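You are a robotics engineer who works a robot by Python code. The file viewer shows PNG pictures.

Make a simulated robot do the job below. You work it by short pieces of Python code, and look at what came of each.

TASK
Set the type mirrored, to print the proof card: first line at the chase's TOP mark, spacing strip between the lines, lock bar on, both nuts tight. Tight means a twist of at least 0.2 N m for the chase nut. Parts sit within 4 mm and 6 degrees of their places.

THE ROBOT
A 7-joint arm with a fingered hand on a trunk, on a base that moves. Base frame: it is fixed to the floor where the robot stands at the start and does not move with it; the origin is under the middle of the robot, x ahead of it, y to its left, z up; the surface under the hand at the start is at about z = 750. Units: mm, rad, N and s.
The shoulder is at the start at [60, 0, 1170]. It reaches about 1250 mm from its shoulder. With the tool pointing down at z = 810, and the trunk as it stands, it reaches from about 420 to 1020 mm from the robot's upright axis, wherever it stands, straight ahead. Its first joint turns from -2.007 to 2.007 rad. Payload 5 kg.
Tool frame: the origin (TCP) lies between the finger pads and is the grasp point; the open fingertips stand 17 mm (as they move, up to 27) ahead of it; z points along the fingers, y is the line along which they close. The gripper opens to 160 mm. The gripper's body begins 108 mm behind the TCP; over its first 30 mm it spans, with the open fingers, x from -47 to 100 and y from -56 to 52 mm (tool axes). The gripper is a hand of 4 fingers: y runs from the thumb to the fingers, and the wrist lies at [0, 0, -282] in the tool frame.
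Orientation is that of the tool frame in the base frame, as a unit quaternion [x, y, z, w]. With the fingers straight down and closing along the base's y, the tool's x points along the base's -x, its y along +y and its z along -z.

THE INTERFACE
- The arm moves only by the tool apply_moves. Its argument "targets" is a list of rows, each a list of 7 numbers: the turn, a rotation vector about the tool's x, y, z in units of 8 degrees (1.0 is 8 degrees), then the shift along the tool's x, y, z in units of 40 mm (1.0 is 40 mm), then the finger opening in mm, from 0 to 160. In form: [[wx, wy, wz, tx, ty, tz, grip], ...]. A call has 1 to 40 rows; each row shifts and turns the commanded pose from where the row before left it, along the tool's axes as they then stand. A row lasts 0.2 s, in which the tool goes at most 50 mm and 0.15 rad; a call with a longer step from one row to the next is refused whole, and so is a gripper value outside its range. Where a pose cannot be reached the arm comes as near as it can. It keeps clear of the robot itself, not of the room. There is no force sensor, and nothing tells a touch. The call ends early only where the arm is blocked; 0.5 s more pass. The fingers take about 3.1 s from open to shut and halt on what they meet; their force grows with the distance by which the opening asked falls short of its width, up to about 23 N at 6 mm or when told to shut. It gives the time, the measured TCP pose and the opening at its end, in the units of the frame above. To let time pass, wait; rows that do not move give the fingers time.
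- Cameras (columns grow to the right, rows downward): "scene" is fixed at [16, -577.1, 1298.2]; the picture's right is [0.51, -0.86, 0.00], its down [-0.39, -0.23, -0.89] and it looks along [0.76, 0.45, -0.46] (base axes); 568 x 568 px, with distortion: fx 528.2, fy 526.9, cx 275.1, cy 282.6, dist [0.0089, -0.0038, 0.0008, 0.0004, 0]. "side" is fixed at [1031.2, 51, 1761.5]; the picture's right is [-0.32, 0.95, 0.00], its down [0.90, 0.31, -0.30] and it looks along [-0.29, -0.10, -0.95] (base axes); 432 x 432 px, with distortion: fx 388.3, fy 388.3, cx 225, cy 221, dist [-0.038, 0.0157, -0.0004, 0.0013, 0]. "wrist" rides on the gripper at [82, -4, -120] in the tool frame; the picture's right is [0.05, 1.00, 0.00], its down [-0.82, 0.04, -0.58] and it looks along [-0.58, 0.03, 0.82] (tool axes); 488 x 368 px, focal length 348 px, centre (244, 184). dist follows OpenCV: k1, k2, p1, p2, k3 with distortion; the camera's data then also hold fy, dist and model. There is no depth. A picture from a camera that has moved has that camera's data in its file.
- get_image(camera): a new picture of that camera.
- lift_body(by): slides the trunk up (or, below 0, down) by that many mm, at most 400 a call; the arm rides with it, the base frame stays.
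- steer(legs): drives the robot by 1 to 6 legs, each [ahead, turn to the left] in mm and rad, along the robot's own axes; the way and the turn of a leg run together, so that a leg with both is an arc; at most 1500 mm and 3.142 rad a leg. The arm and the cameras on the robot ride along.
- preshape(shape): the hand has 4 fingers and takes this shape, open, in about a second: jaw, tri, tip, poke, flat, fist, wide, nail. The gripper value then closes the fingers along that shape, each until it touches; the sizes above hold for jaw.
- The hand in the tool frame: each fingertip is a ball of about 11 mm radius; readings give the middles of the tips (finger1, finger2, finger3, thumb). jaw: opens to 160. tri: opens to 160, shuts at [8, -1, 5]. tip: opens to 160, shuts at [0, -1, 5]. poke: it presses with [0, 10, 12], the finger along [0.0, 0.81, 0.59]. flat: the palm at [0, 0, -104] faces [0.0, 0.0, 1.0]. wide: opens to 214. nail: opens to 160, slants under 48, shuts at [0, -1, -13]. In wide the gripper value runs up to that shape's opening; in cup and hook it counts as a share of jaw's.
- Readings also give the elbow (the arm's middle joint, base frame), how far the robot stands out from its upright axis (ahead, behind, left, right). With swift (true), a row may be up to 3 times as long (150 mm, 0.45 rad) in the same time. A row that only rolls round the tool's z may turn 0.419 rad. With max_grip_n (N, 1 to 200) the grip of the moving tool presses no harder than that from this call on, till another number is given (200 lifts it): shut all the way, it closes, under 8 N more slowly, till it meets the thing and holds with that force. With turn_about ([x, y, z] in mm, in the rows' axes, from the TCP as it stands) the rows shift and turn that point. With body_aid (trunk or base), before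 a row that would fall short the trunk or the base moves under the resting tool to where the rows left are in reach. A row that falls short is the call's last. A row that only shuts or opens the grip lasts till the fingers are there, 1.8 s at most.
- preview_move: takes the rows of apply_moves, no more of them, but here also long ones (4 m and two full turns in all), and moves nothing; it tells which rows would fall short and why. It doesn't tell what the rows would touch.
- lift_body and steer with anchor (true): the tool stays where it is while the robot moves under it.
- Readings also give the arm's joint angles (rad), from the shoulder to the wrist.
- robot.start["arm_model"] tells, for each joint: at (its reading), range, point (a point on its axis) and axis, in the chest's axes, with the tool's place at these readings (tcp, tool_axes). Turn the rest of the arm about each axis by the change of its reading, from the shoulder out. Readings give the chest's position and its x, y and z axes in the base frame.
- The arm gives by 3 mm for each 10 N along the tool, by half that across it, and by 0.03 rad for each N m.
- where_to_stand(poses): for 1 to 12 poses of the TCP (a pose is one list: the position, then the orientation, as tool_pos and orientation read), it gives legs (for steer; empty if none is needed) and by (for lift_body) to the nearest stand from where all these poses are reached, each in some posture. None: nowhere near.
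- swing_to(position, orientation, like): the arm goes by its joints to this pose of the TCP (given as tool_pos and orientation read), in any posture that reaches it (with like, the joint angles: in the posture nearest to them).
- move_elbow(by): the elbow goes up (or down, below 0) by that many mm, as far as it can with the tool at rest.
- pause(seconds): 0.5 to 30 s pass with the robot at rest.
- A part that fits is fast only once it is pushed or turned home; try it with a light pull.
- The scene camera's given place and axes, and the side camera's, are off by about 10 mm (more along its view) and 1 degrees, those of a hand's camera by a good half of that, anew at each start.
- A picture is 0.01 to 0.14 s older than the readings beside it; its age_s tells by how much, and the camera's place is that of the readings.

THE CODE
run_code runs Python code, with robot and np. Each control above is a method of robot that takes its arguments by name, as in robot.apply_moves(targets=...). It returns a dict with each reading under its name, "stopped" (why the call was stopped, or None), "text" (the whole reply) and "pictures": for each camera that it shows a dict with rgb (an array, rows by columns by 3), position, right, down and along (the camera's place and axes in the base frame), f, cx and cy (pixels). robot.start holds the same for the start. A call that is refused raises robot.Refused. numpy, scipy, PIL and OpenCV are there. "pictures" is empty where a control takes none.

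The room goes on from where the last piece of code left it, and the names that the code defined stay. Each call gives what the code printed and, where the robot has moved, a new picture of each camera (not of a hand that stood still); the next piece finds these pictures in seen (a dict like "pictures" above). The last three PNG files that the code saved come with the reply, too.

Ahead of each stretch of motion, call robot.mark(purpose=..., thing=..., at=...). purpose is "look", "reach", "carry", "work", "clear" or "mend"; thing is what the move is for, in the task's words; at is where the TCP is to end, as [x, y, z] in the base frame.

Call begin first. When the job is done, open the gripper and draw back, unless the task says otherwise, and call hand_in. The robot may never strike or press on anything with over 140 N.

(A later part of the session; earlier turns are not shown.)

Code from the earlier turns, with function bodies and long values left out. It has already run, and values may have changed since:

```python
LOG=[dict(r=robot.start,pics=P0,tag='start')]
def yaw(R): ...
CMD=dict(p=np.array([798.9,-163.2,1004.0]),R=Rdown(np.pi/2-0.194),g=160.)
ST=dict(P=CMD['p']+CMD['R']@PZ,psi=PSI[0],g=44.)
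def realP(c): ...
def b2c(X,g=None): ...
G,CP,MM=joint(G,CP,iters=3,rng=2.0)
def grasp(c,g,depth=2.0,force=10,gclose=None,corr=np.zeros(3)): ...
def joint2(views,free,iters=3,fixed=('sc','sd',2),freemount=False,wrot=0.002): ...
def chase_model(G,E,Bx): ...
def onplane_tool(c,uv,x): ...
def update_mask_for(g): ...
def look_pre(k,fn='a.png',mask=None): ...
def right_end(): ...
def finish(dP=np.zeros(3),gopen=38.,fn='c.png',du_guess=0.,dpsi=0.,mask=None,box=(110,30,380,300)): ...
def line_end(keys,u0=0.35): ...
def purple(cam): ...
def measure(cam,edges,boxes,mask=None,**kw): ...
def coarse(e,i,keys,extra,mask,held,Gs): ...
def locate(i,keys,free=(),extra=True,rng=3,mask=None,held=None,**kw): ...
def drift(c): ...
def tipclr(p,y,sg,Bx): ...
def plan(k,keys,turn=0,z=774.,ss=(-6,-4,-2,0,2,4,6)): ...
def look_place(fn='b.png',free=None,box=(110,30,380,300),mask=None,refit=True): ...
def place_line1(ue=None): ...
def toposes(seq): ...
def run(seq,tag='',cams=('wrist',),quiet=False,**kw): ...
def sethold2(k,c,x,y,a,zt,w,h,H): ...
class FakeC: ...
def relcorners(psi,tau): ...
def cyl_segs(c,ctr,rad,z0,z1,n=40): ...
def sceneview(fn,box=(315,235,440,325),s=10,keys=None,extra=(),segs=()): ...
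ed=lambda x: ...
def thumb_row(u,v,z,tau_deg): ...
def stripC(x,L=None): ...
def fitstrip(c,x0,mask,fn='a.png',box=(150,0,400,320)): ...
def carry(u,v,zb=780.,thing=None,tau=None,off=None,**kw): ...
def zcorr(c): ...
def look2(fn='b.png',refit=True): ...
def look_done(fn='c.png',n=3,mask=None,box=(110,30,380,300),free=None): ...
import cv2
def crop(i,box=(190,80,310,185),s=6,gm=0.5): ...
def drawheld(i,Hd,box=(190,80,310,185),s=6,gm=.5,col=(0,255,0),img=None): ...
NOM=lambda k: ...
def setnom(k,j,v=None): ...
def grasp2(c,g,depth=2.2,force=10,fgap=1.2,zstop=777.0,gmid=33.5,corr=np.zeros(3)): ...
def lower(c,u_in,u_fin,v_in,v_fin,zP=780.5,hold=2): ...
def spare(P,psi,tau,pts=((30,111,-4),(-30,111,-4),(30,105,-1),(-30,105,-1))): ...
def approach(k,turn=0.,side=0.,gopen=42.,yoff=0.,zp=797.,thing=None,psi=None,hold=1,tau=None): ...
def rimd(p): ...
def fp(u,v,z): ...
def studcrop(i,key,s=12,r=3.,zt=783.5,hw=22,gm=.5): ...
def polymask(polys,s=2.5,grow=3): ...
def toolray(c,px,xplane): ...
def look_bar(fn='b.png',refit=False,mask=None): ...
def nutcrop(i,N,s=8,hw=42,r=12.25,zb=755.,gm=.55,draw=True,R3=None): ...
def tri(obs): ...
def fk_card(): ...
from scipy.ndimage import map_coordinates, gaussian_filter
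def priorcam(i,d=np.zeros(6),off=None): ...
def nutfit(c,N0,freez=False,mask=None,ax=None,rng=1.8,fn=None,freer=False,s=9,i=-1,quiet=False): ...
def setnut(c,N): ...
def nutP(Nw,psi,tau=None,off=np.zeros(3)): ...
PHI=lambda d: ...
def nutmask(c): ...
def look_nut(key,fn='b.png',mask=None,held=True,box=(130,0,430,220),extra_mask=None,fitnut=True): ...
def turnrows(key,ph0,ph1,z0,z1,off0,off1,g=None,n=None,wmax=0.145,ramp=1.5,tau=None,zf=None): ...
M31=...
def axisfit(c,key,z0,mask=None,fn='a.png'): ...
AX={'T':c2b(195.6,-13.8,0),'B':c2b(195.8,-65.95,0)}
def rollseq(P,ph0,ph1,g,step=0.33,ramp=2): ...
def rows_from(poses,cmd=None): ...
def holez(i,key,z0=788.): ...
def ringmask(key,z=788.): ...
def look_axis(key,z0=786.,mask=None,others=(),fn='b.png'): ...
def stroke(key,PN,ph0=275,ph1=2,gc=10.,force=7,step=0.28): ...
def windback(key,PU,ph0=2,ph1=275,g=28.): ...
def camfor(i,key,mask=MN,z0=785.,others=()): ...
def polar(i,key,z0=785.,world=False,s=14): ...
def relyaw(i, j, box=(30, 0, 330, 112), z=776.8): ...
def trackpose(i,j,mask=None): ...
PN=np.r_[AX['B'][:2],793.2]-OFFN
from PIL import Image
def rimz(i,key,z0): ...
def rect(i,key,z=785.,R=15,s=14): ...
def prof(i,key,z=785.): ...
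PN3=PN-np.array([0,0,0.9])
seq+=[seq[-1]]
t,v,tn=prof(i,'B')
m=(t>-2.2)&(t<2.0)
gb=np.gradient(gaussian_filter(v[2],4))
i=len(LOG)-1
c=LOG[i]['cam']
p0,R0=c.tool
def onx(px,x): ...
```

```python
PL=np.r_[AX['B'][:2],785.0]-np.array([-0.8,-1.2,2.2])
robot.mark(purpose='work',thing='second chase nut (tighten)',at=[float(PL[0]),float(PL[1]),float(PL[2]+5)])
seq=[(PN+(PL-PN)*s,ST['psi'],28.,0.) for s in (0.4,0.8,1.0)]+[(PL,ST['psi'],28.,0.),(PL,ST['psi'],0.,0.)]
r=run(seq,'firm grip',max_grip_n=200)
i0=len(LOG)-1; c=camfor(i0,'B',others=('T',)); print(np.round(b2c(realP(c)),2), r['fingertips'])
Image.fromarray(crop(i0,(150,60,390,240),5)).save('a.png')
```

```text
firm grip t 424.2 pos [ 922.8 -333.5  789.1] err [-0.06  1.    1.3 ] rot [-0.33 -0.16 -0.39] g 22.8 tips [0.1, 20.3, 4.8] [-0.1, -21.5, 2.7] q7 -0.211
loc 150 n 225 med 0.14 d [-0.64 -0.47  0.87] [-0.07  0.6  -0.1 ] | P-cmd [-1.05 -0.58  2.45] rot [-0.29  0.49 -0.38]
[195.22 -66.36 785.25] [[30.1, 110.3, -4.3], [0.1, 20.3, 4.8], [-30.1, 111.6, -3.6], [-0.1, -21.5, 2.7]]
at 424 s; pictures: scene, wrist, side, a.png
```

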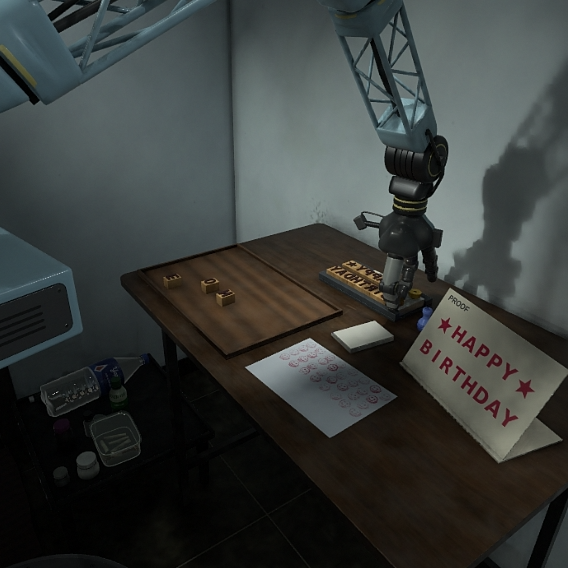

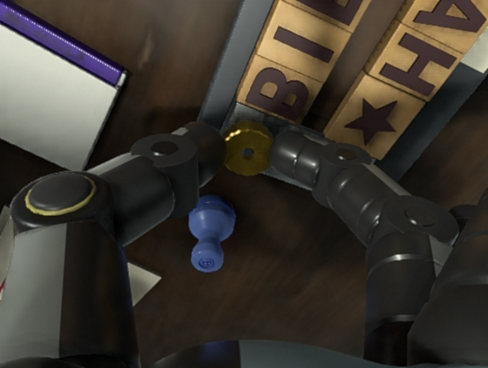

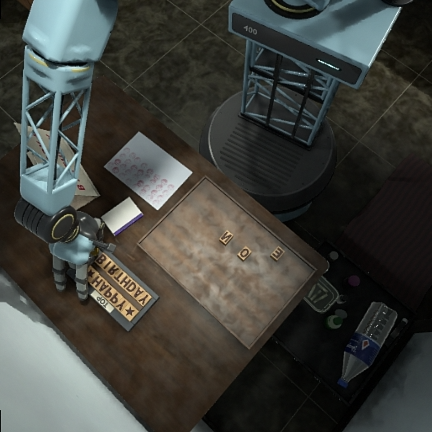

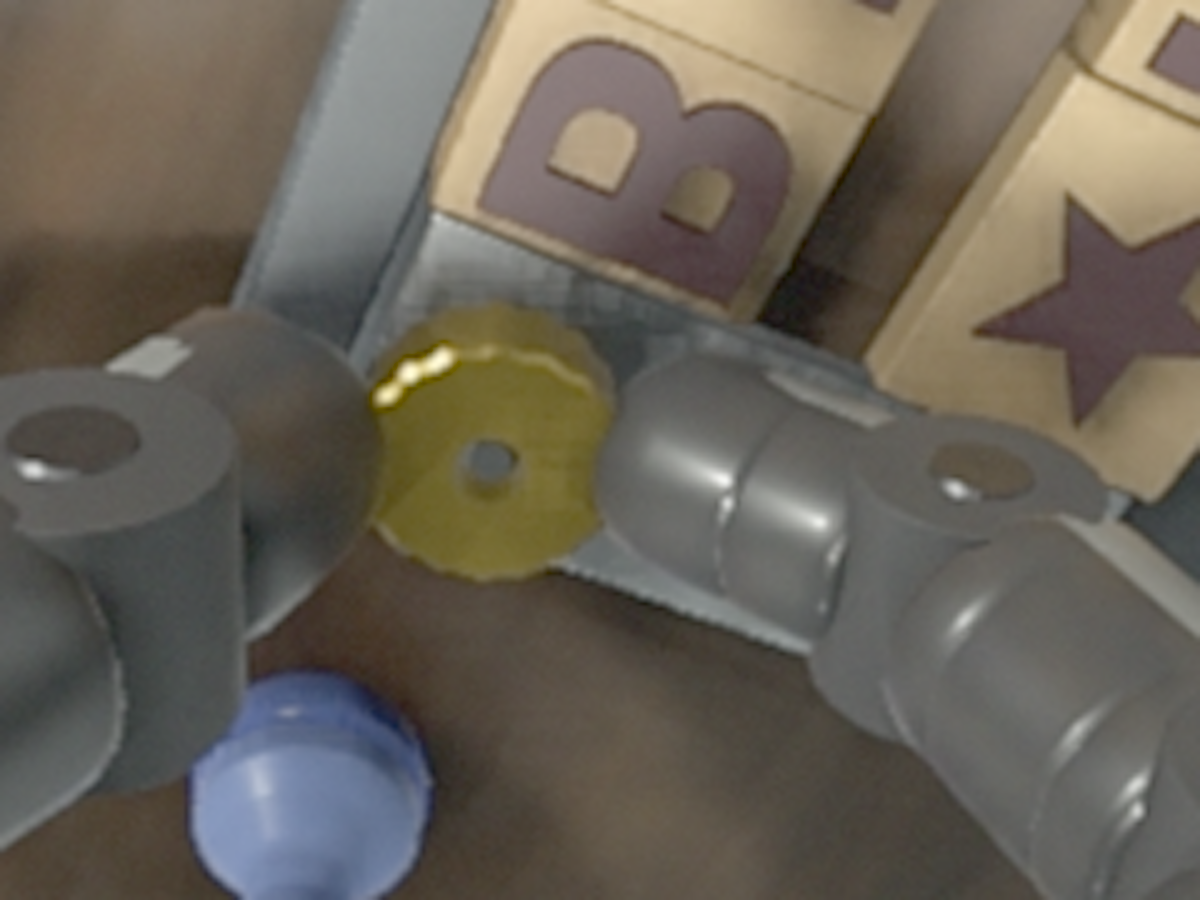

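```python
r=run(rollseq(PL,110,78,0.,step=0.11,ramp=1),'tighten',max_grip_n=200)
if not r['stopped']:
    r=run(rollseq(PL,78,66,0.,step=0.11,ramp=1),'tighten',max_grip_n=200)
n=len(LOG)
for j in range(i0+1,n): c=camfor(j,'B',others=('T',)); print(j,np.round(b2c(realP(c)),2),np.degrees(yaw(c.tool[1])-G['ca'])%360)
def polarw(i,key,z=785.,s=14,world=True):
    c=LOG[i]['cam']; N=nutfit(c,np.r_[AX[key][:2],z],rng=1.5,quiet=True)
    ph=np.degrees(yaw(c.tool[1])-G['ca']); a=np.radians(np.arange(0,360,0.25)+(0 if world else ph))+G['ca']; rr=np.arange(9.5,15,1/s)
    X=N[None,None,:]+np.stack([np.cos(a)[None,:]*rr[:,None],np.sin(a)[None,:]*rr[:,None],np.full((len(rr),len(a)),-0.8)],-1)
    p=c.proj(X).astype(np.float32); im=cv2.remap(c.rgb,p[...,0],p[...,1],cv2.INTER_CUBIC); im=np.ascontiguousarray((255*(im/255.)**.55).astype(np.uint8))
    for d in range(0,360,20): cv2.line(im,(d*4,0),(d*4,6),(255,0,0),1)
    cv2.putText(im,'%d phi %.1f'%(i,ph%360),(2,20),0,0.45,(0,255,255),1); return im
Image.fromarray(np.vstack([polarw(j,'B') for j in range(i0-1,n)])).save('a.png')
Image.fromarray(np.hstack([crop(j,(205,110,295,190),5) for j in range(i0,n)])).save('b.png')
```

```text
tighten t 426.2 pos [ 922.8 -333.9  789.3] err [-0.06  0.6   1.5 ] rot [-0.15 -0.21  0.15] g 21.4 tips [-0.2, 19.3, 4.9] [0.1, -20.8, 3.7] q7 0.209
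tighten t 426.9 pos [ 922.8 -333.5  789.8] err [-0.06  1.    2.  ] rot [-0.17 -0.19 -0.01] g 20.7 tips [-0.2, 19.3, 4.9] [0.1, -20.8, 3.7] q7 0.372
loc 151 n 213 med 0.22 d [-0.22 -1.02 -0.  ] [ 0.71 -0.01  0.25] | P-cmd [-0.57 -1.26  1.98] rot [ 0.56 -0.17  0.35]
151 [195.67 -65.66 784.78] 78.35580335665378
loc 152 n 158 med 0.14 d [ 0.09 -0.68 -0.17] [0.54 0.01 0.43] | P-cmd [-0.47 -0.8   2.04] rot [ 0.4  -0.15  0.44]
152 [195.21 -65.74 784.84] 66.44382366751539
at 427 s; pictures: scene, wrist, side, a.png, b.png
```

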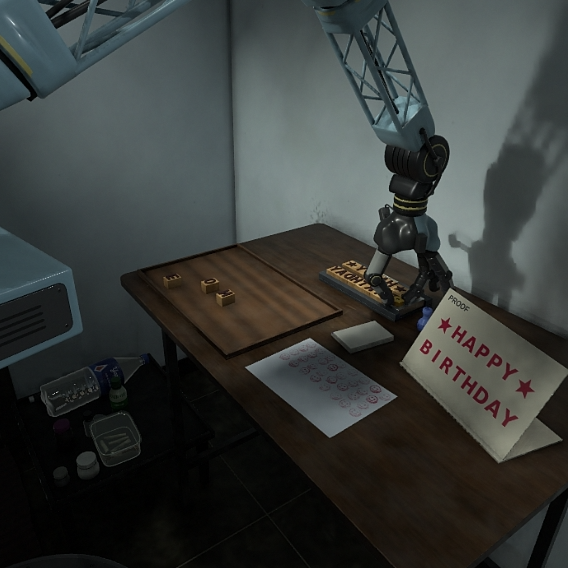

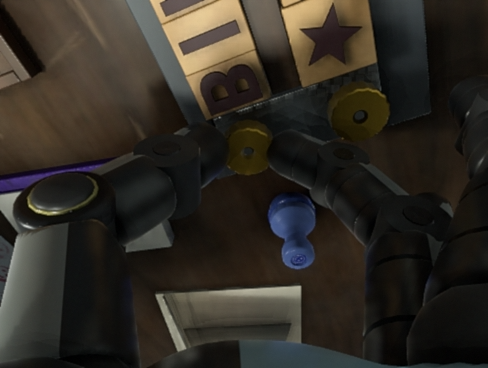

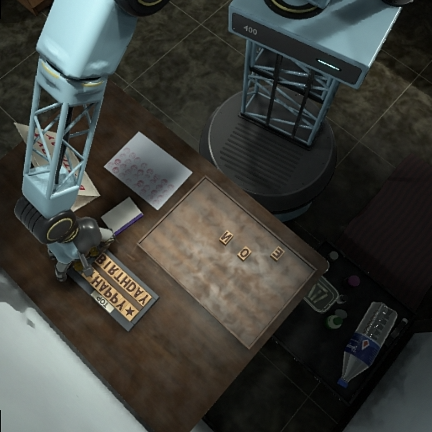

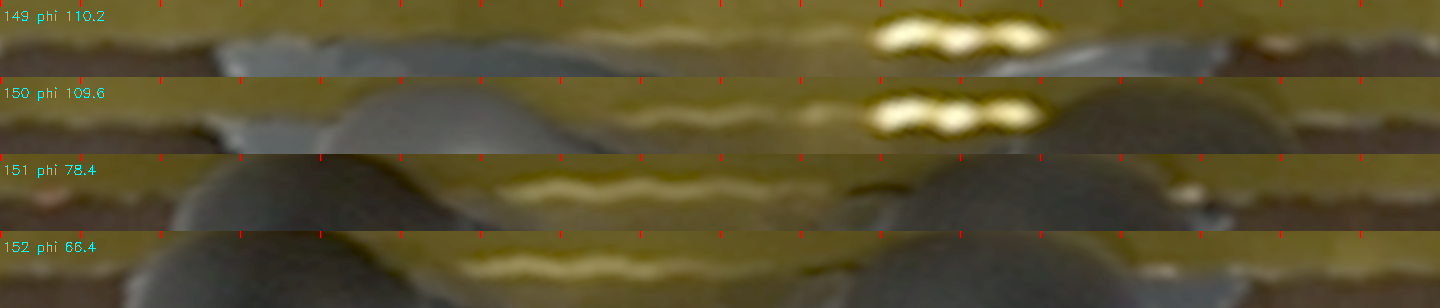

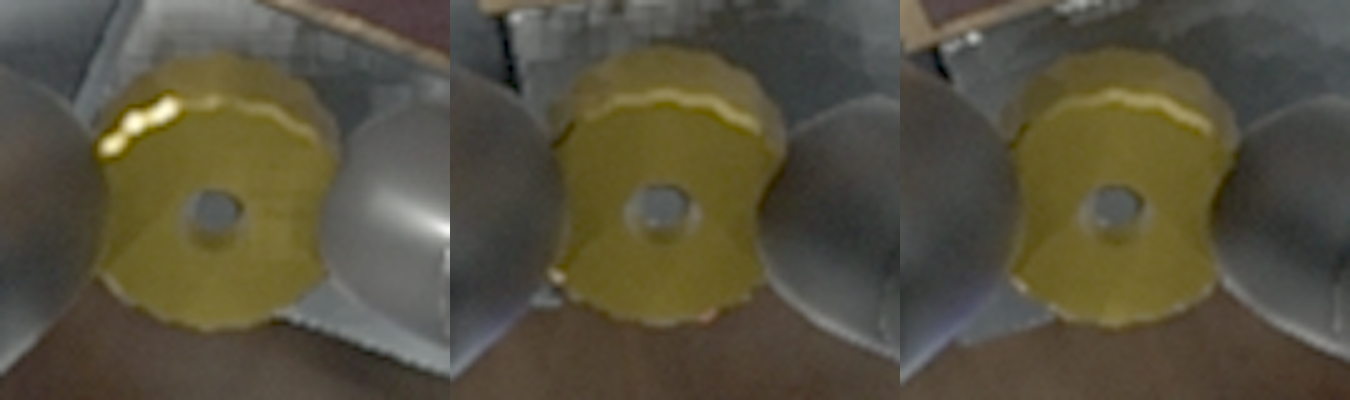

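```python
r=run([(PL,ST['psi'],28.,0.),(PL,ST['psi'],28.,0.)],'open')
n=len(LOG); x=trackpose(n-2,n-1); print('torque',-x[5]/0.03)
c=camfor(n-1,'B',mask=M31,others=('T',))
def edge(i,key):
    t,v,tn=prof(i,key); m=(t>-2.2)&(t<2.0); gb=np.gradient(gaussian_filter(v[2],4)); return round(float(t[np.argmin(np.where(m,gb,1e9))]),2),round(float(tn),3)
for j in (149,150,151,152,153): print(j,'B',edge(j,'B'),rimz(j,'B',785.3))
for j in (119,120,121,122,123,125,126,129): print(j,'T',edge(j,'T'),rimz(j,'T',785.3))
print('T now',rimz(n-1,'T',785.3))
Image.fromarray(np.vstack([np.hstack([rect(j,'T') for j in (121,122,126,129)]),np.hstack([rect(j,'B') for j in (150,151,152,153)])])).save('a.png')
```

```text
open t 428.4 pos [ 923.5 -334.5  790.8] err [0.64 0.   3.  ] rot [-0.38 -0.28 -0.11] g 27.0 tips [0.2, 23.7, 6.4] [0.3, -26.3, 3.9] q7 0.375
n 100 med res 0.279 hand moved [-0.02  0.03  0.88] rot deg [-0.14 -0.03 -0.31]
torque 0.179119532012818
loc 153 n 137 med 0.15 d [-0.44  0.04  0.09] [0.51 0.03 0.2 ] | P-cmd [-0.51 -0.88  2.87] rot [ 0.3  -0.13  0.11]
149 B (1.1, 0.549) (786.33, 0.11)
150 B (0.9, 0.604) (786.87, -0.37)
151 B (1.1, 0.579) (786.34, -0.15)
152 B (0.85, 0.585) (785.96, 0.17)
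153 B (0.95, 0.582) (785.86, -0.22)
119 T (0.85, 0.585) (786.07, -0.24)
120 T (0.9, 0.585) (785.98, -0.26)
121 T (0.95, 0.596) (784.45, -0.13)
122 T (1.05, 0.598) (784.36, -0.07)
123 T (0.85, 0.596) (785.86, -0.23)
125 T (1.0, 0.588) (784.96, -0.14)
126 T (1.05, 0.598) (784.43, -0.21)
129 T (1.0, 0.6) (784.45, -0.14)
T now (785.4, -0.06)
at 428 s; pictures: scene, wrist, side, a.png
```

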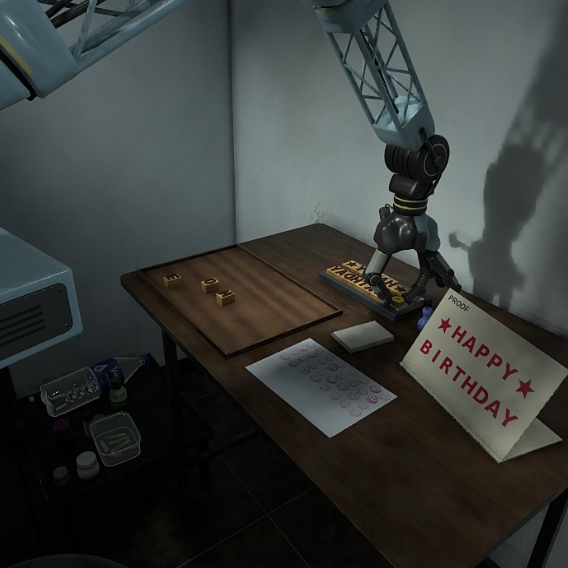

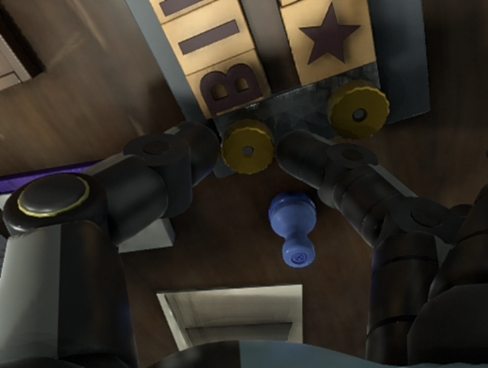

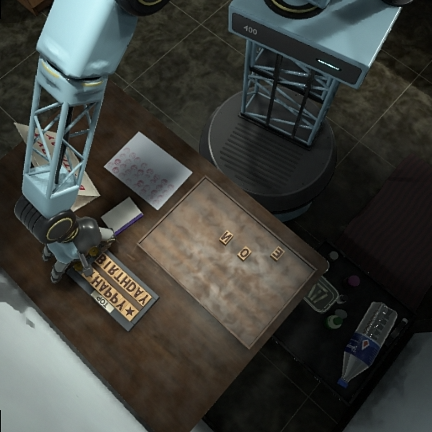

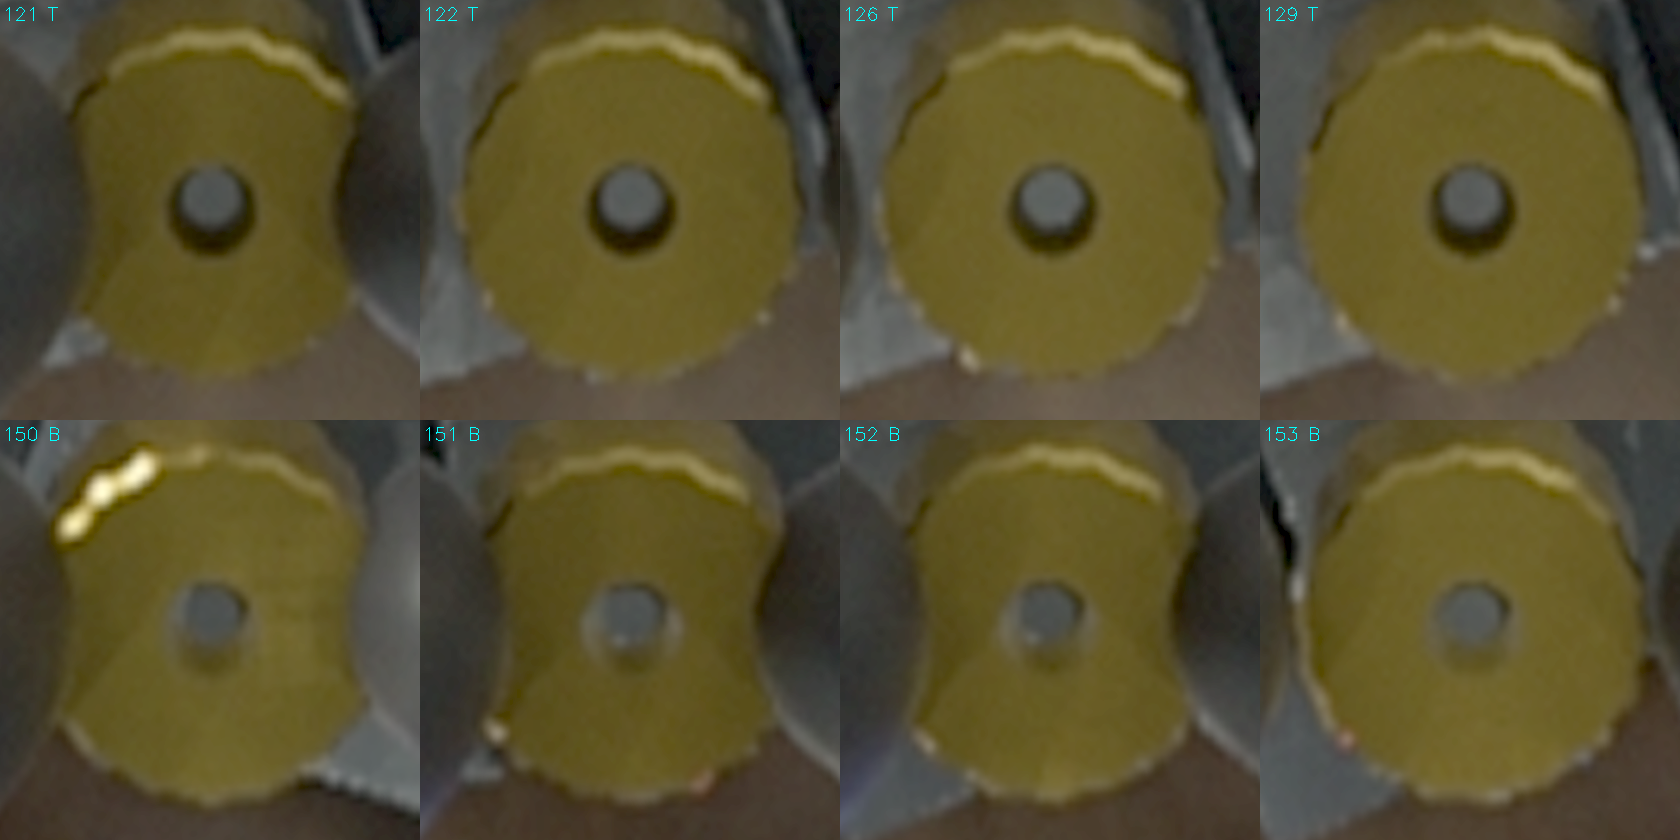

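```python
def lowback(PL,ph0=66,ph1=110,g=28.,h=6.5):
    up=np.array([0,0,h])
    return [(PL+up*.6,PHI(ph0+1),g,0.),(PL+up,PHI(ph0+7),g,0.),(PL+up,PHI((ph0+ph1)/2),g,0.),(PL+up,PHI(ph1-7),g,0.),(PL+up*.6,PHI(ph1-1),g,0.),(PL-[0,0,.3],PHI(ph1),g,0.),(PL-[0,0,.3],PHI(ph1),g,0.)]
PL2=PL-np.array([0,0,.3])
r=run(lowback(PL)+[(PL2,PHI(110),0.,0.)],'firm grip',max_grip_n=200)
i0=len(LOG)-1; c=camfor(i0,'B',others=('T',)); P=b2c(realP(c)); print(np.round(P,2), r['fingertips'])
if not r['stopped'] and np.hypot(P[0]-195.7,P[1]+65.9)<1.6 and r['grip_width']>17:
    r=run(rollseq(PL2,110,78,0.,step=0.11,ramp=1),'tighten',max_grip_n=200)
    if not r['stopped']: r=run(rollseq(PL2,78,66,0.,step=0.11,ramp=1),'tighten',max_grip_n=200)
n=len(LOG)
for j in range(i0+1,n): c=camfor(j,'B',others=('T',)); print(j,np.round(b2c(realP(c)),2),np.degrees(yaw(c.tool[1])-G['ca'])%360)
Image.fromarray(np.vstack([polarw(j,'B') for j in range(i0-2,n)])).save('a.png')
Image.fromarray(np.hstack([crop(j,(205,110,295,190),5) for j in range(i0,n)])).save('b.png')
```

```text
firm grip t 431.3 pos [ 923.1 -334.8  789.8] err [ 0.24 -0.3   2.3 ] rot [-0.16  0.   -0.39] g 20.2 tips [0.3, 19.0, 5.8] [0.0, -20.8, 3.2] q7 -0.194
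loc 154 n 222 med 0.16 d [-0.57 -0.01  0.65] [-0.07  0.78 -0.18] | P-cmd [-1.   -0.99  3.55] rot [-0.23  0.84 -0.46]
[195.58 -66.16 786.05] [[29.9, 112.8, -4.0], [0.3, 19.0, 5.8], [-30.3, 110.3, -5.1], [0.0, -20.8, 3.2]]
tighten t 433.0 pos [ 923.  -334.9  789.9] err [ 0.14 -0.4   2.4 ] rot [ 0.05 -0.1   0.25] g 20.2 tips [0.3, 19.0, 5.8] [0.0, -20.8, 3.2] q7 0.225
tighten t 433.8 pos [ 922.9 -334.5  790.1] err [0.04 0.   2.6 ] rot [-0.17 -0.19 -0.11] g 19.9 tips [0.3, 19.0, 5.8] [0.0, -20.8, 3.2] q7 0.391
loc 155 n 216 med 0.15 d [-0.78 -0.68  0.02] [ 0.87 -0.02  0.32] | P-cmd [-0.94 -1.5   2.42] rot [ 0.83 -0.05  0.49]
155 [196.03 -65.92 784.92] 78.49296706101859
loc 156 n 143 med 0.15 d [-0.44 -0.22 -0.19] [ 0.73 -0.01  0.28] | P-cmd [-0.83 -0.94  2.32] rot [ 0.63 -0.14  0.21]
156 [195.47 -66.02 784.82] 66.2093177506335
at 434 s; pictures: scene, wrist, side, a.png, b.png
```

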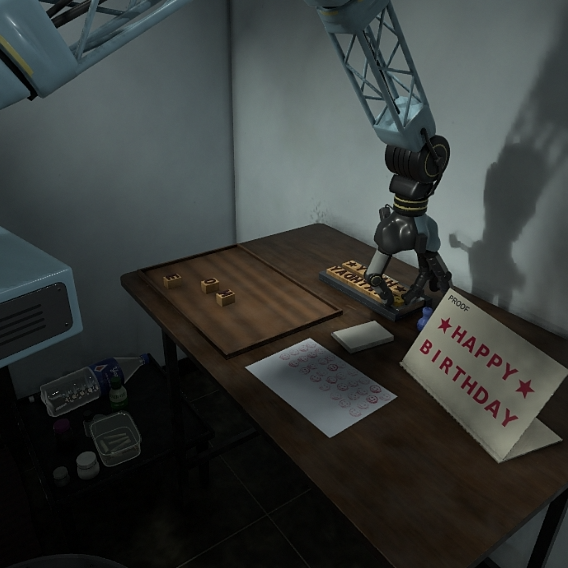

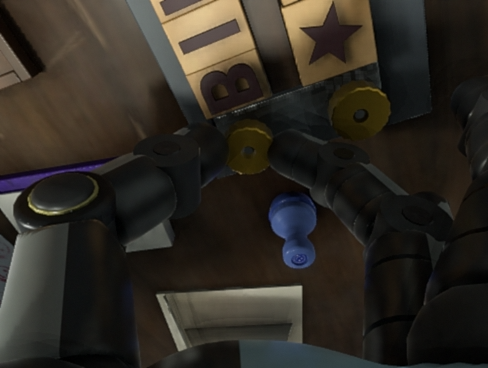

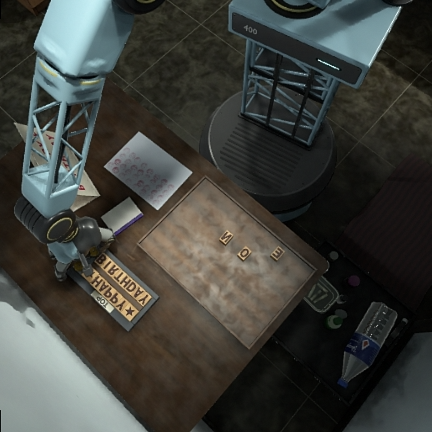

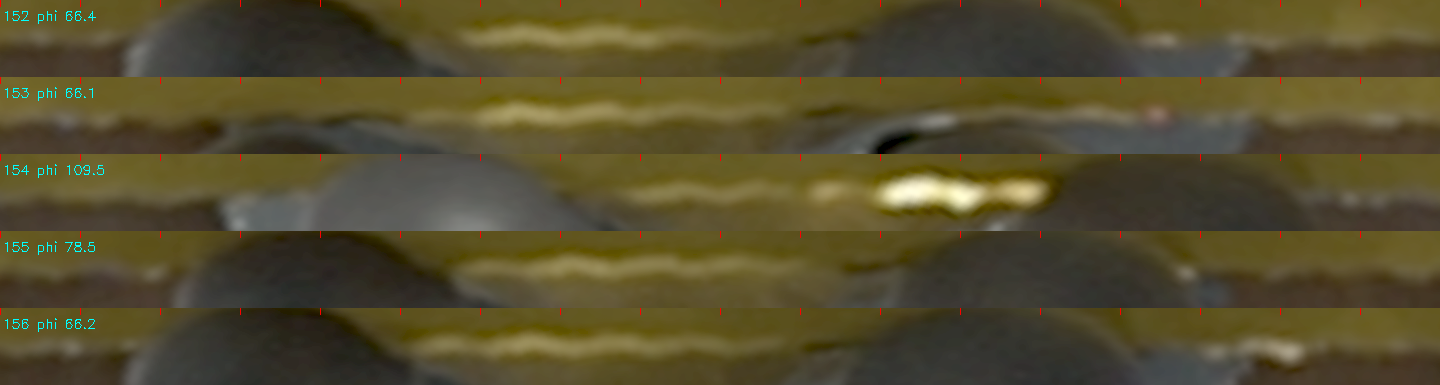

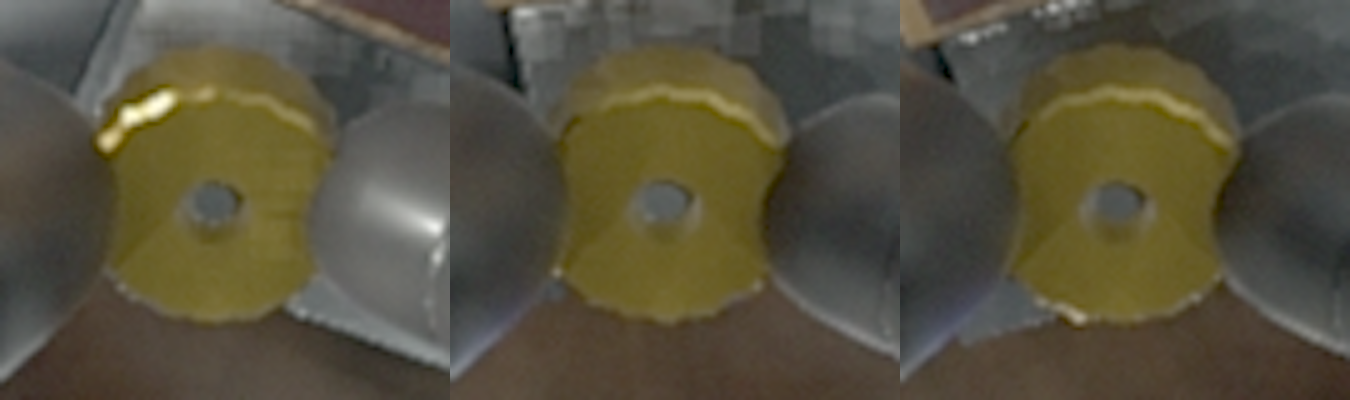

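```python
r=run([(PL2,ST['psi'],28.,0.),(PL2,ST['psi'],28.,0.)],'open')
n=len(LOG)
for a in (121,125,128,152,n-2):
    x=trackpose(a,a+1); print(a,'torque',round(-x[5]/0.03,3),'age',LOG[a]['pics']['wrist'].get('age_s'))
c=camfor(n-1,'B',mask=M31,others=('T',))
for j in (153,n-1): print(j,'B',edge(j,'B'),rimz(j,'B',785.3),'T',rimz(j,'T',785.3))
Image.fromarray(np.vstack([crop(j,(200,70,410,190),6) for j in (153,n-1)])).save('a.png')
```

```text
open t 435.1 pos [ 923.  -333.2  790.7] err [0.14 1.3  3.2 ] rot [ 0.04 -0.11 -0.47] g 28.0 tips [-0.2, 23.1, 5.9] [0.3, -24.8, 3.2] q7 0.394
n 72 med res 0.093 hand moved [ 0.11 -0.08  0.16] rot deg [-0.07 -0.07 -0.17]
121 torque 0.102 age 0.044
n 75 med res 0.154 hand moved [ 0.55 -0.14 -0.25] rot deg [-0.02 -0.16 -0.61]
125 torque 0.355 age 0.046
n 70 med res 0.168 hand moved [ 0.76 -0.82  0.06] rot deg [-0.22 -0.22 -0.55]
128 torque 0.318 age 0.017
n 100 med res 0.279 hand moved [-0.02  0.03  0.88] rot deg [-0.14 -0.03 -0.31]
152 torque 0.179 age 0.047
n 93 med res 0.194 hand moved [-0.4   0.77  0.54] rot deg [ 0.05  0.12 -0.44]
156 torque 0.256 age 0.048
loc 157 n 177 med 0.13 d [-1.01 -0.55  0.17] [0.57 0.   0.13] | P-cmd [-1.27 -0.14  2.88] rot [ 0.55 -0.08 -0.15]
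153 B (0.95, 0.582) (785.86, -0.22) T (785.4, -0.06)
157 B (0.8, 0.58) (785.81, -0.18) T (785.32, -0.1)
at 435 s; pictures: scene, wrist, side, a.png
```

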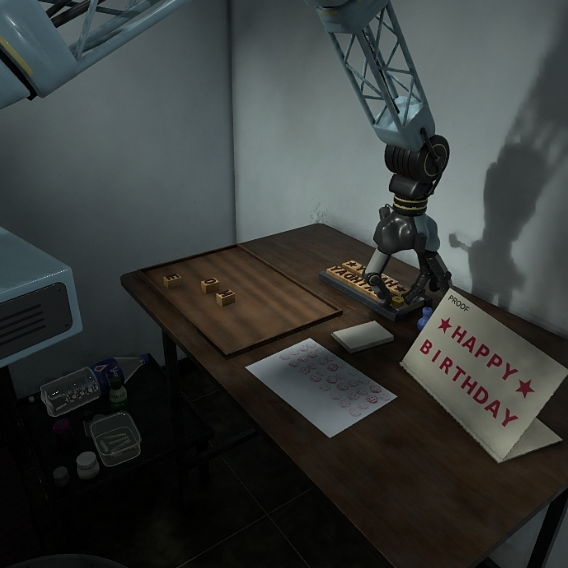

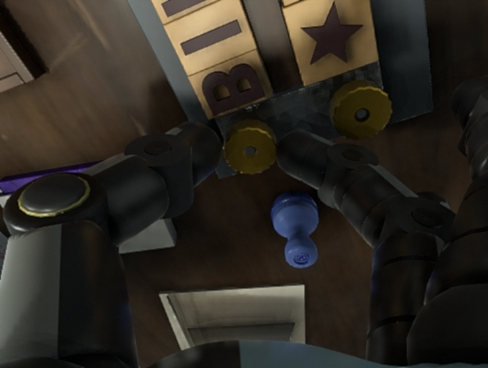

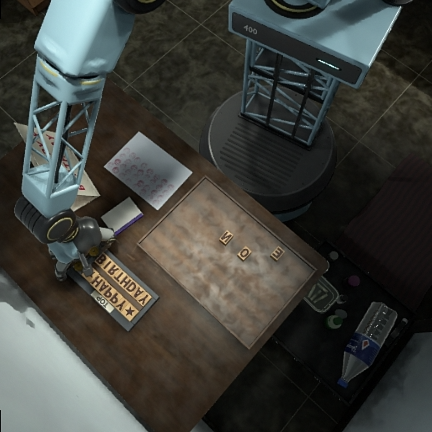

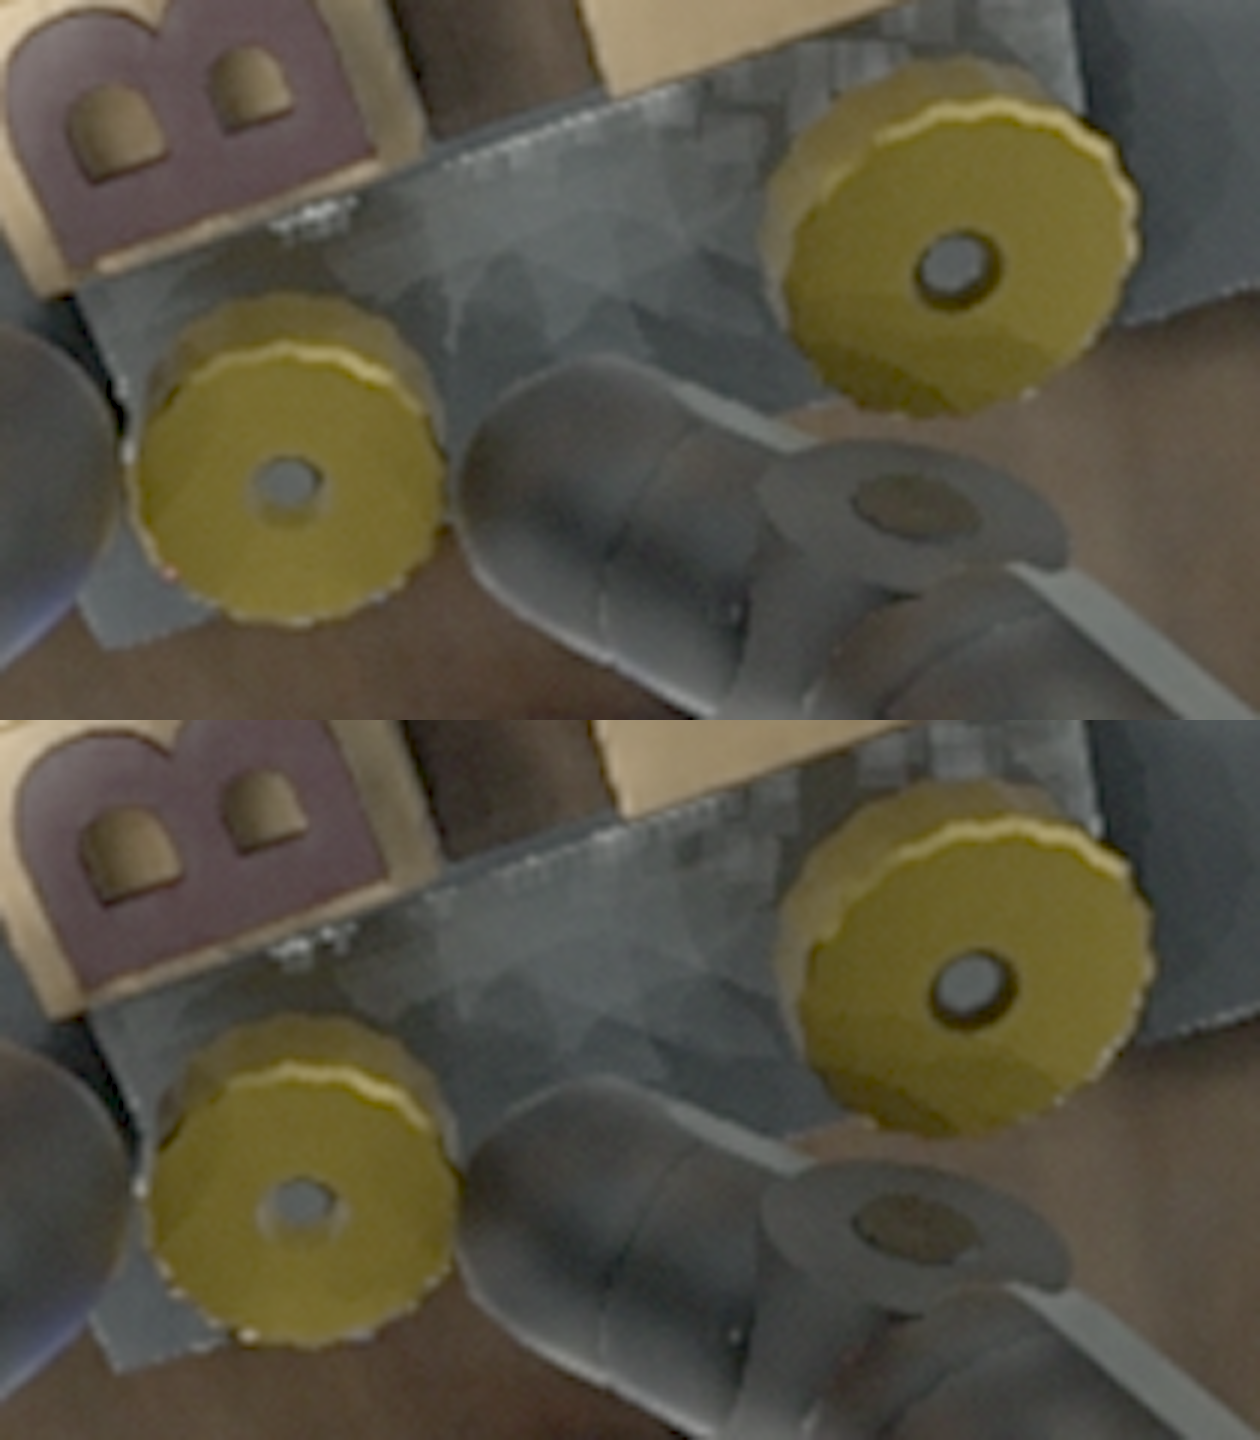

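```python
Image.fromarray(np.vstack([polarw(j,'T') for j in (125,126,128,129,137,141,147,151,152,153,155,156,157)])).save('a.png')
Image.fromarray(np.vstack([np.hstack([crop(j,(320,75,400,150),5) for j in js]) for js in ((152,153),(156,157))])).save('b.png')
```

```text
at 435 s; pictures: a.png, b.png
```

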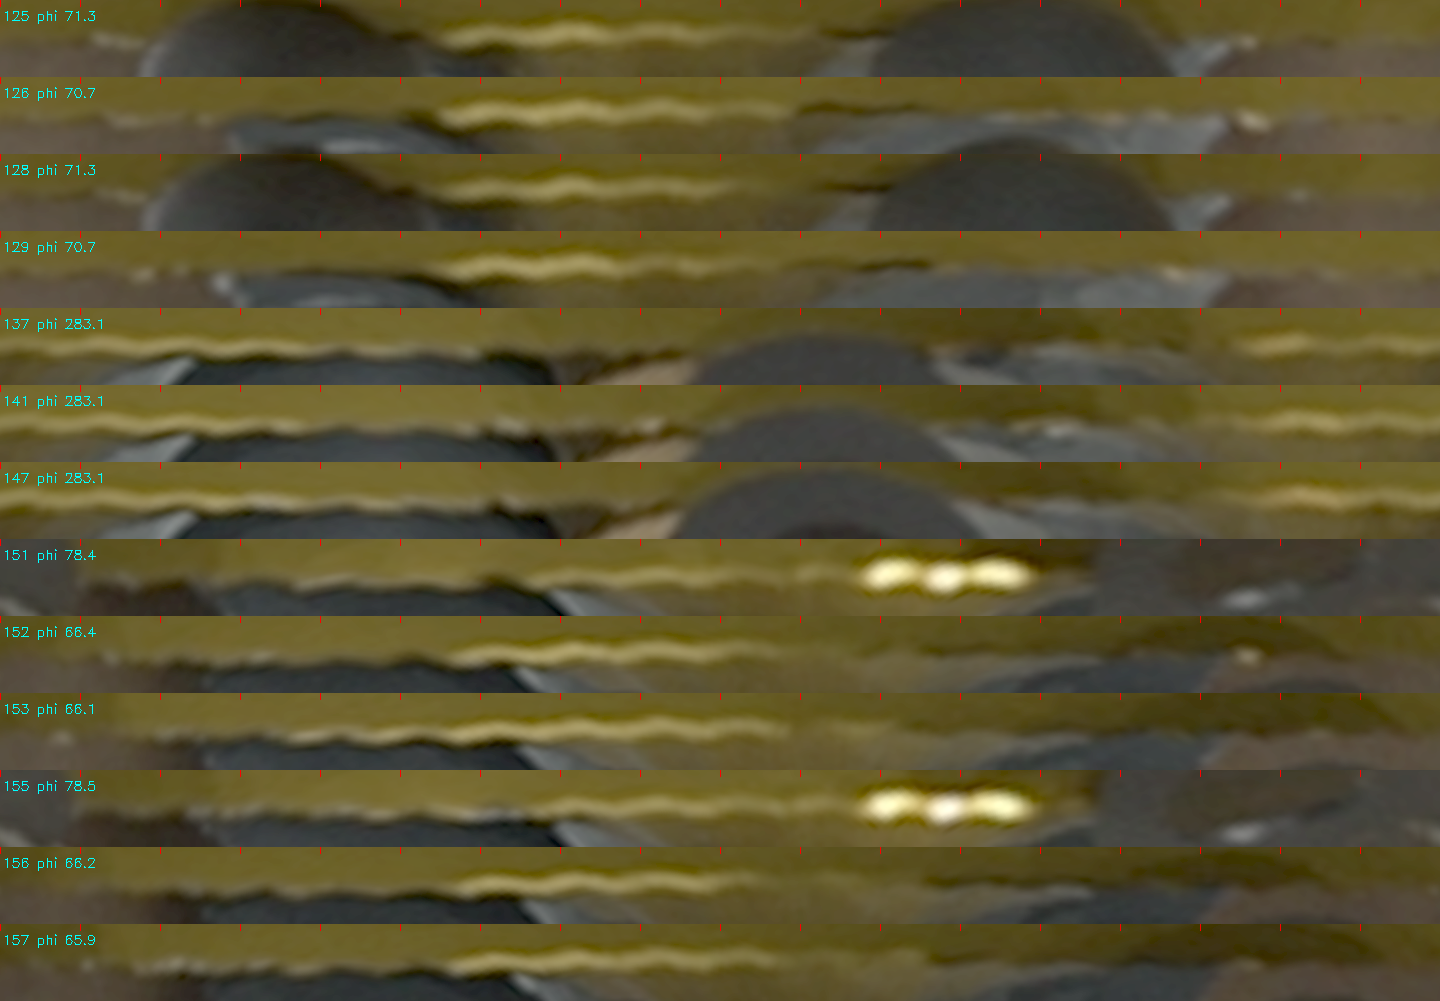

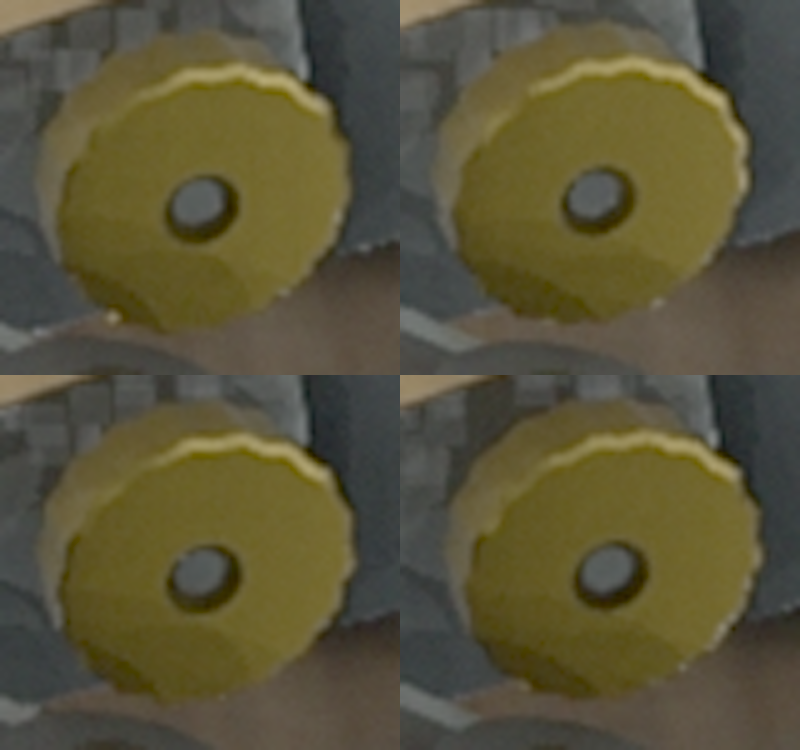

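```python
PL3=PL-np.array([-0.2,0,.9])
r=run(lowback(PL3,g=29.,h=7.)[:-2]+[(PL3,PHI(110),29.,0.)]*2+[(PL3,PHI(110),0.,0.)],'firm grip',max_grip_n=200)
i0=len(LOG)-1; c=camfor(i0,'B',others=('T',)); P=b2c(realP(c)); print(np.round(P,2), r['fingertips'])
if not r['stopped'] and np.hypot(P[0]-195.7,P[1]+65.9)<1.6 and r['grip_width']>17:
    r=run(rollseq(PL3,110,78,0.,step=0.11,ramp=1),'tighten',max_grip_n=200)
    if not r['stopped']: r=run(rollseq(PL3,78,66,0.,step=0.11,ramp=1),'tighten',max_grip_n=200)
n=len(LOG)
for j in range(i0+1,n): c=camfor(j,'B',others=('T',)); print(j,np.round(b2c(realP(c)),2),np.degrees(yaw(c.tool[1])-G['ca'])%360)
Image.fromarray(np.vstack([polarw(j,'B') for j in range(i0-2,n)])).save('a.png')
Image.fromarray(np.hstack([crop(j,(205,110,295,190),5) for j in range(i0,n)])).save('b.png')
```

```text
firm grip t 438.0 pos [ 922.2 -334.4  788.6] err [-0.86  0.1   1.7 ] rot [-0.17 -0.32  0.09] g 20.4 tips [-0.1, 20.6, 4.6] [0.3, -20.8, 3.5] q7 -0.213
loc 158 n 201 med 0.18 d [-0.09 -1.75 -0.62] [0.12 0.01 0.25] | P-cmd [-1.14 -2.38  1.35] rot [ 0.01 -0.18  0.31]
[196.85 -65.58 783.25] [[30.5, 110.8, -4.3], [-0.1, 20.6, 4.6], [-30.2, 111.7, -3.8], [0.3, -20.8, 3.5]]
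tighten t 439.5 pos [ 919.5 -337.7  789.6] err [-3.56 -3.2   2.7 ] rot [-0.31  0.1  -0.26] g 20.6 tips [0.5, 19.6, 4.9] [0.3, -20.8, 3.5] q7 0.22
tighten t 440.3 pos [ 921.2 -336.5  789.1] err [-1.86 -2.    2.2 ] rot [-0.36 -0.02 -0.26] g 20.9 tips [0.5, 19.6, 4.9] [-0.5, -20.6, 2.6] q7 0.387
loc 159 n 170 med 0.16 d [-1.16 -1.42 -0.01] [ 0.64 -0.04  0.31] | P-cmd [-3.7  -4.15  2.71] rot [0.44 0.01 0.18]
159 [199.46 -67.29 784.61] 78.17846089804824
loc 160 n 164 med 0.14 d [-0.87 -0.49 -0.31] [ 0.68 -0.01  0.2 ] | P-cmd [-2.19 -2.13  2.07] rot [ 0.39  0.03 -0.03]
160 [197.01 -66.65 783.97] 65.97056435124273
at 440 s; pictures: scene, wrist, side, a.png, b.png
```

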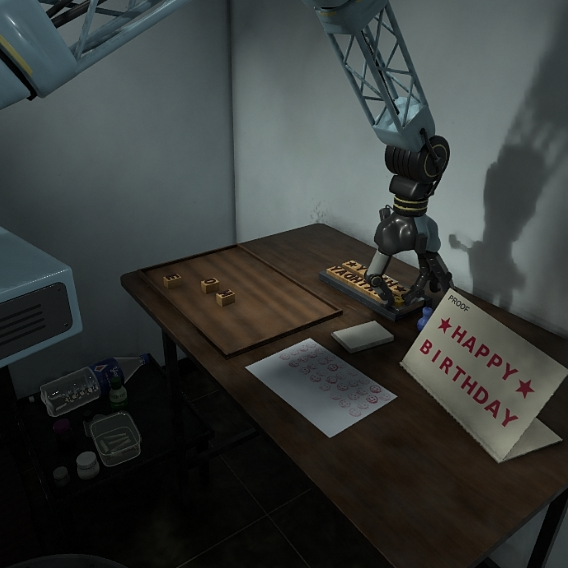

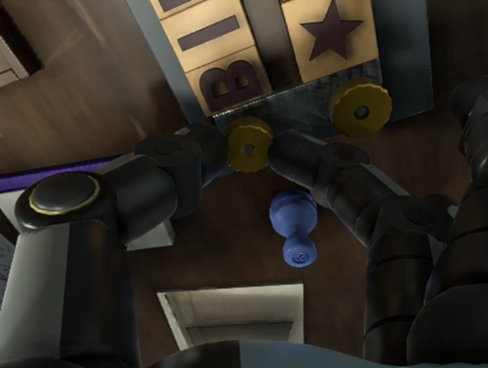

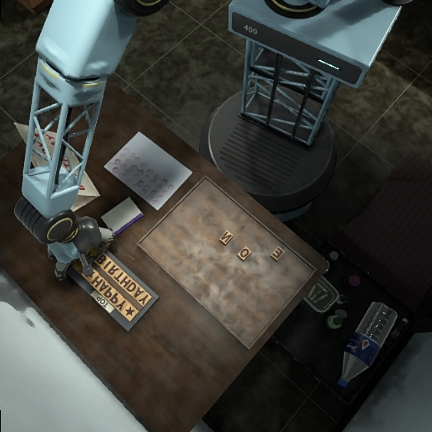

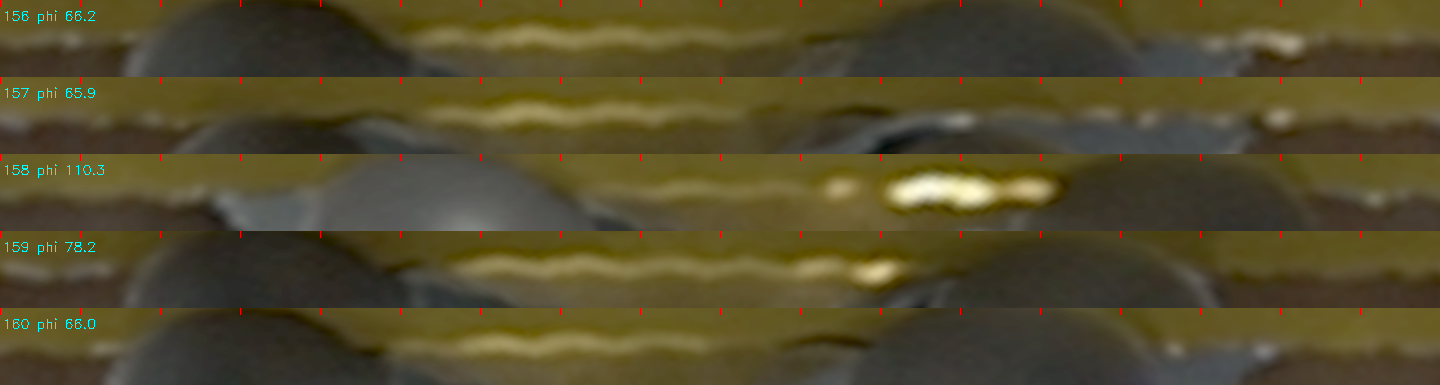

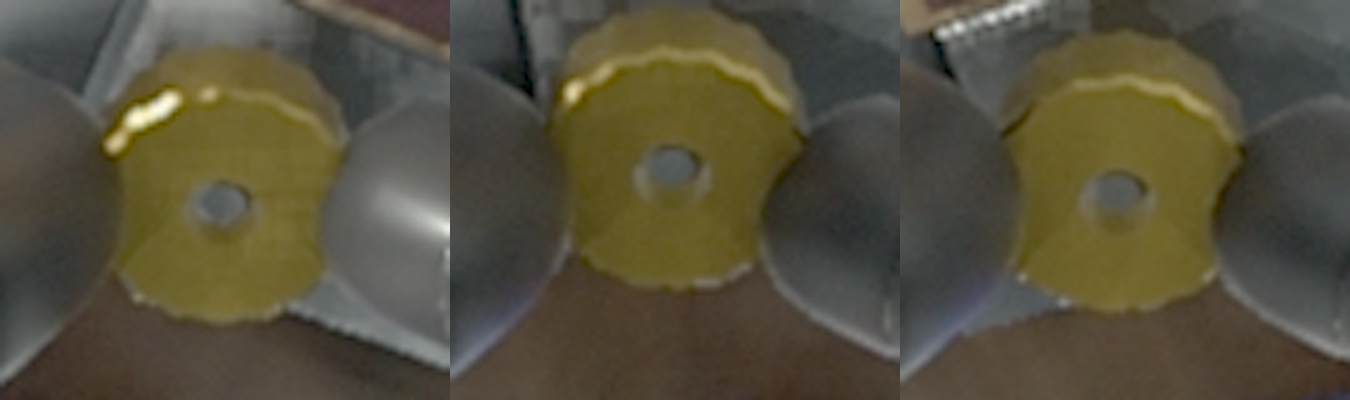

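```python
robot.mark(purpose='clear',thing='second chase nut',at=[float(x) for x in CMD['p']])
r=run([(PL3,ST['psi'],29.,0.),(PL3,ST['psi'],29.,0.)],'open')
n=len(LOG); x=trackpose(n-2,n-1); print('wrist torque about TCP',-x[5]/0.03)
c=camfor(n-1,'B',mask=M31,others=('T',)); print(np.round(b2c(realP(c)),2),np.degrees(yaw(c.tool[1])-G['ca'])%360)
for j in (153,157,n-1): print(j,'B',edge(j,'B'),rimz(j,'B',785.3),'T',rimz(j,'T',785.3))
Image.fromarray(np.vstack([polarw(j,'B') for j in (157,159,160,n-1)]+[polarw(j,'T') for j in (129,157,160,n-1)])).save('a.png')
Image.fromarray(np.vstack([crop(j,(200,70,410,190),6) for j in (157,n-1)])).save('b.png')
```

```text
open t 442.2 pos [ 923.3 -334.7  788.1] err [ 0.24 -0.2   1.2 ] rot [-0.21 -0.09 -0.22] g 28.4 tips [0.0, 22.8, 4.9] [0.2, -26.5, 4.3] q7 0.387
n 97 med res 0.397 hand moved [ 0.79  0.85 -0.57] rot deg [0.09 0.03 0.  ]
wrist torque about TCP -0.002042334986242206
loc 161 n 161 med 0.12 d [-0.98 -0.34 -0.13] [0.48 0.05 0.15] | P-cmd [-1.3  -1.08  1.75] rot [ 0.28  0.02 -0.  ]
[195.7  -66.22 783.65] 65.99992738381424
153 B (0.95, 0.582) (785.86, -0.22) T (785.4, -0.06)
157 B (0.8, 0.58) (785.81, -0.18) T (785.32, -0.1)
161 B (0.9, 0.589) (785.81, -0.15) T (785.51, -0.11)
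at 442 s; pictures: scene, wrist, side, a.png, b.png
```

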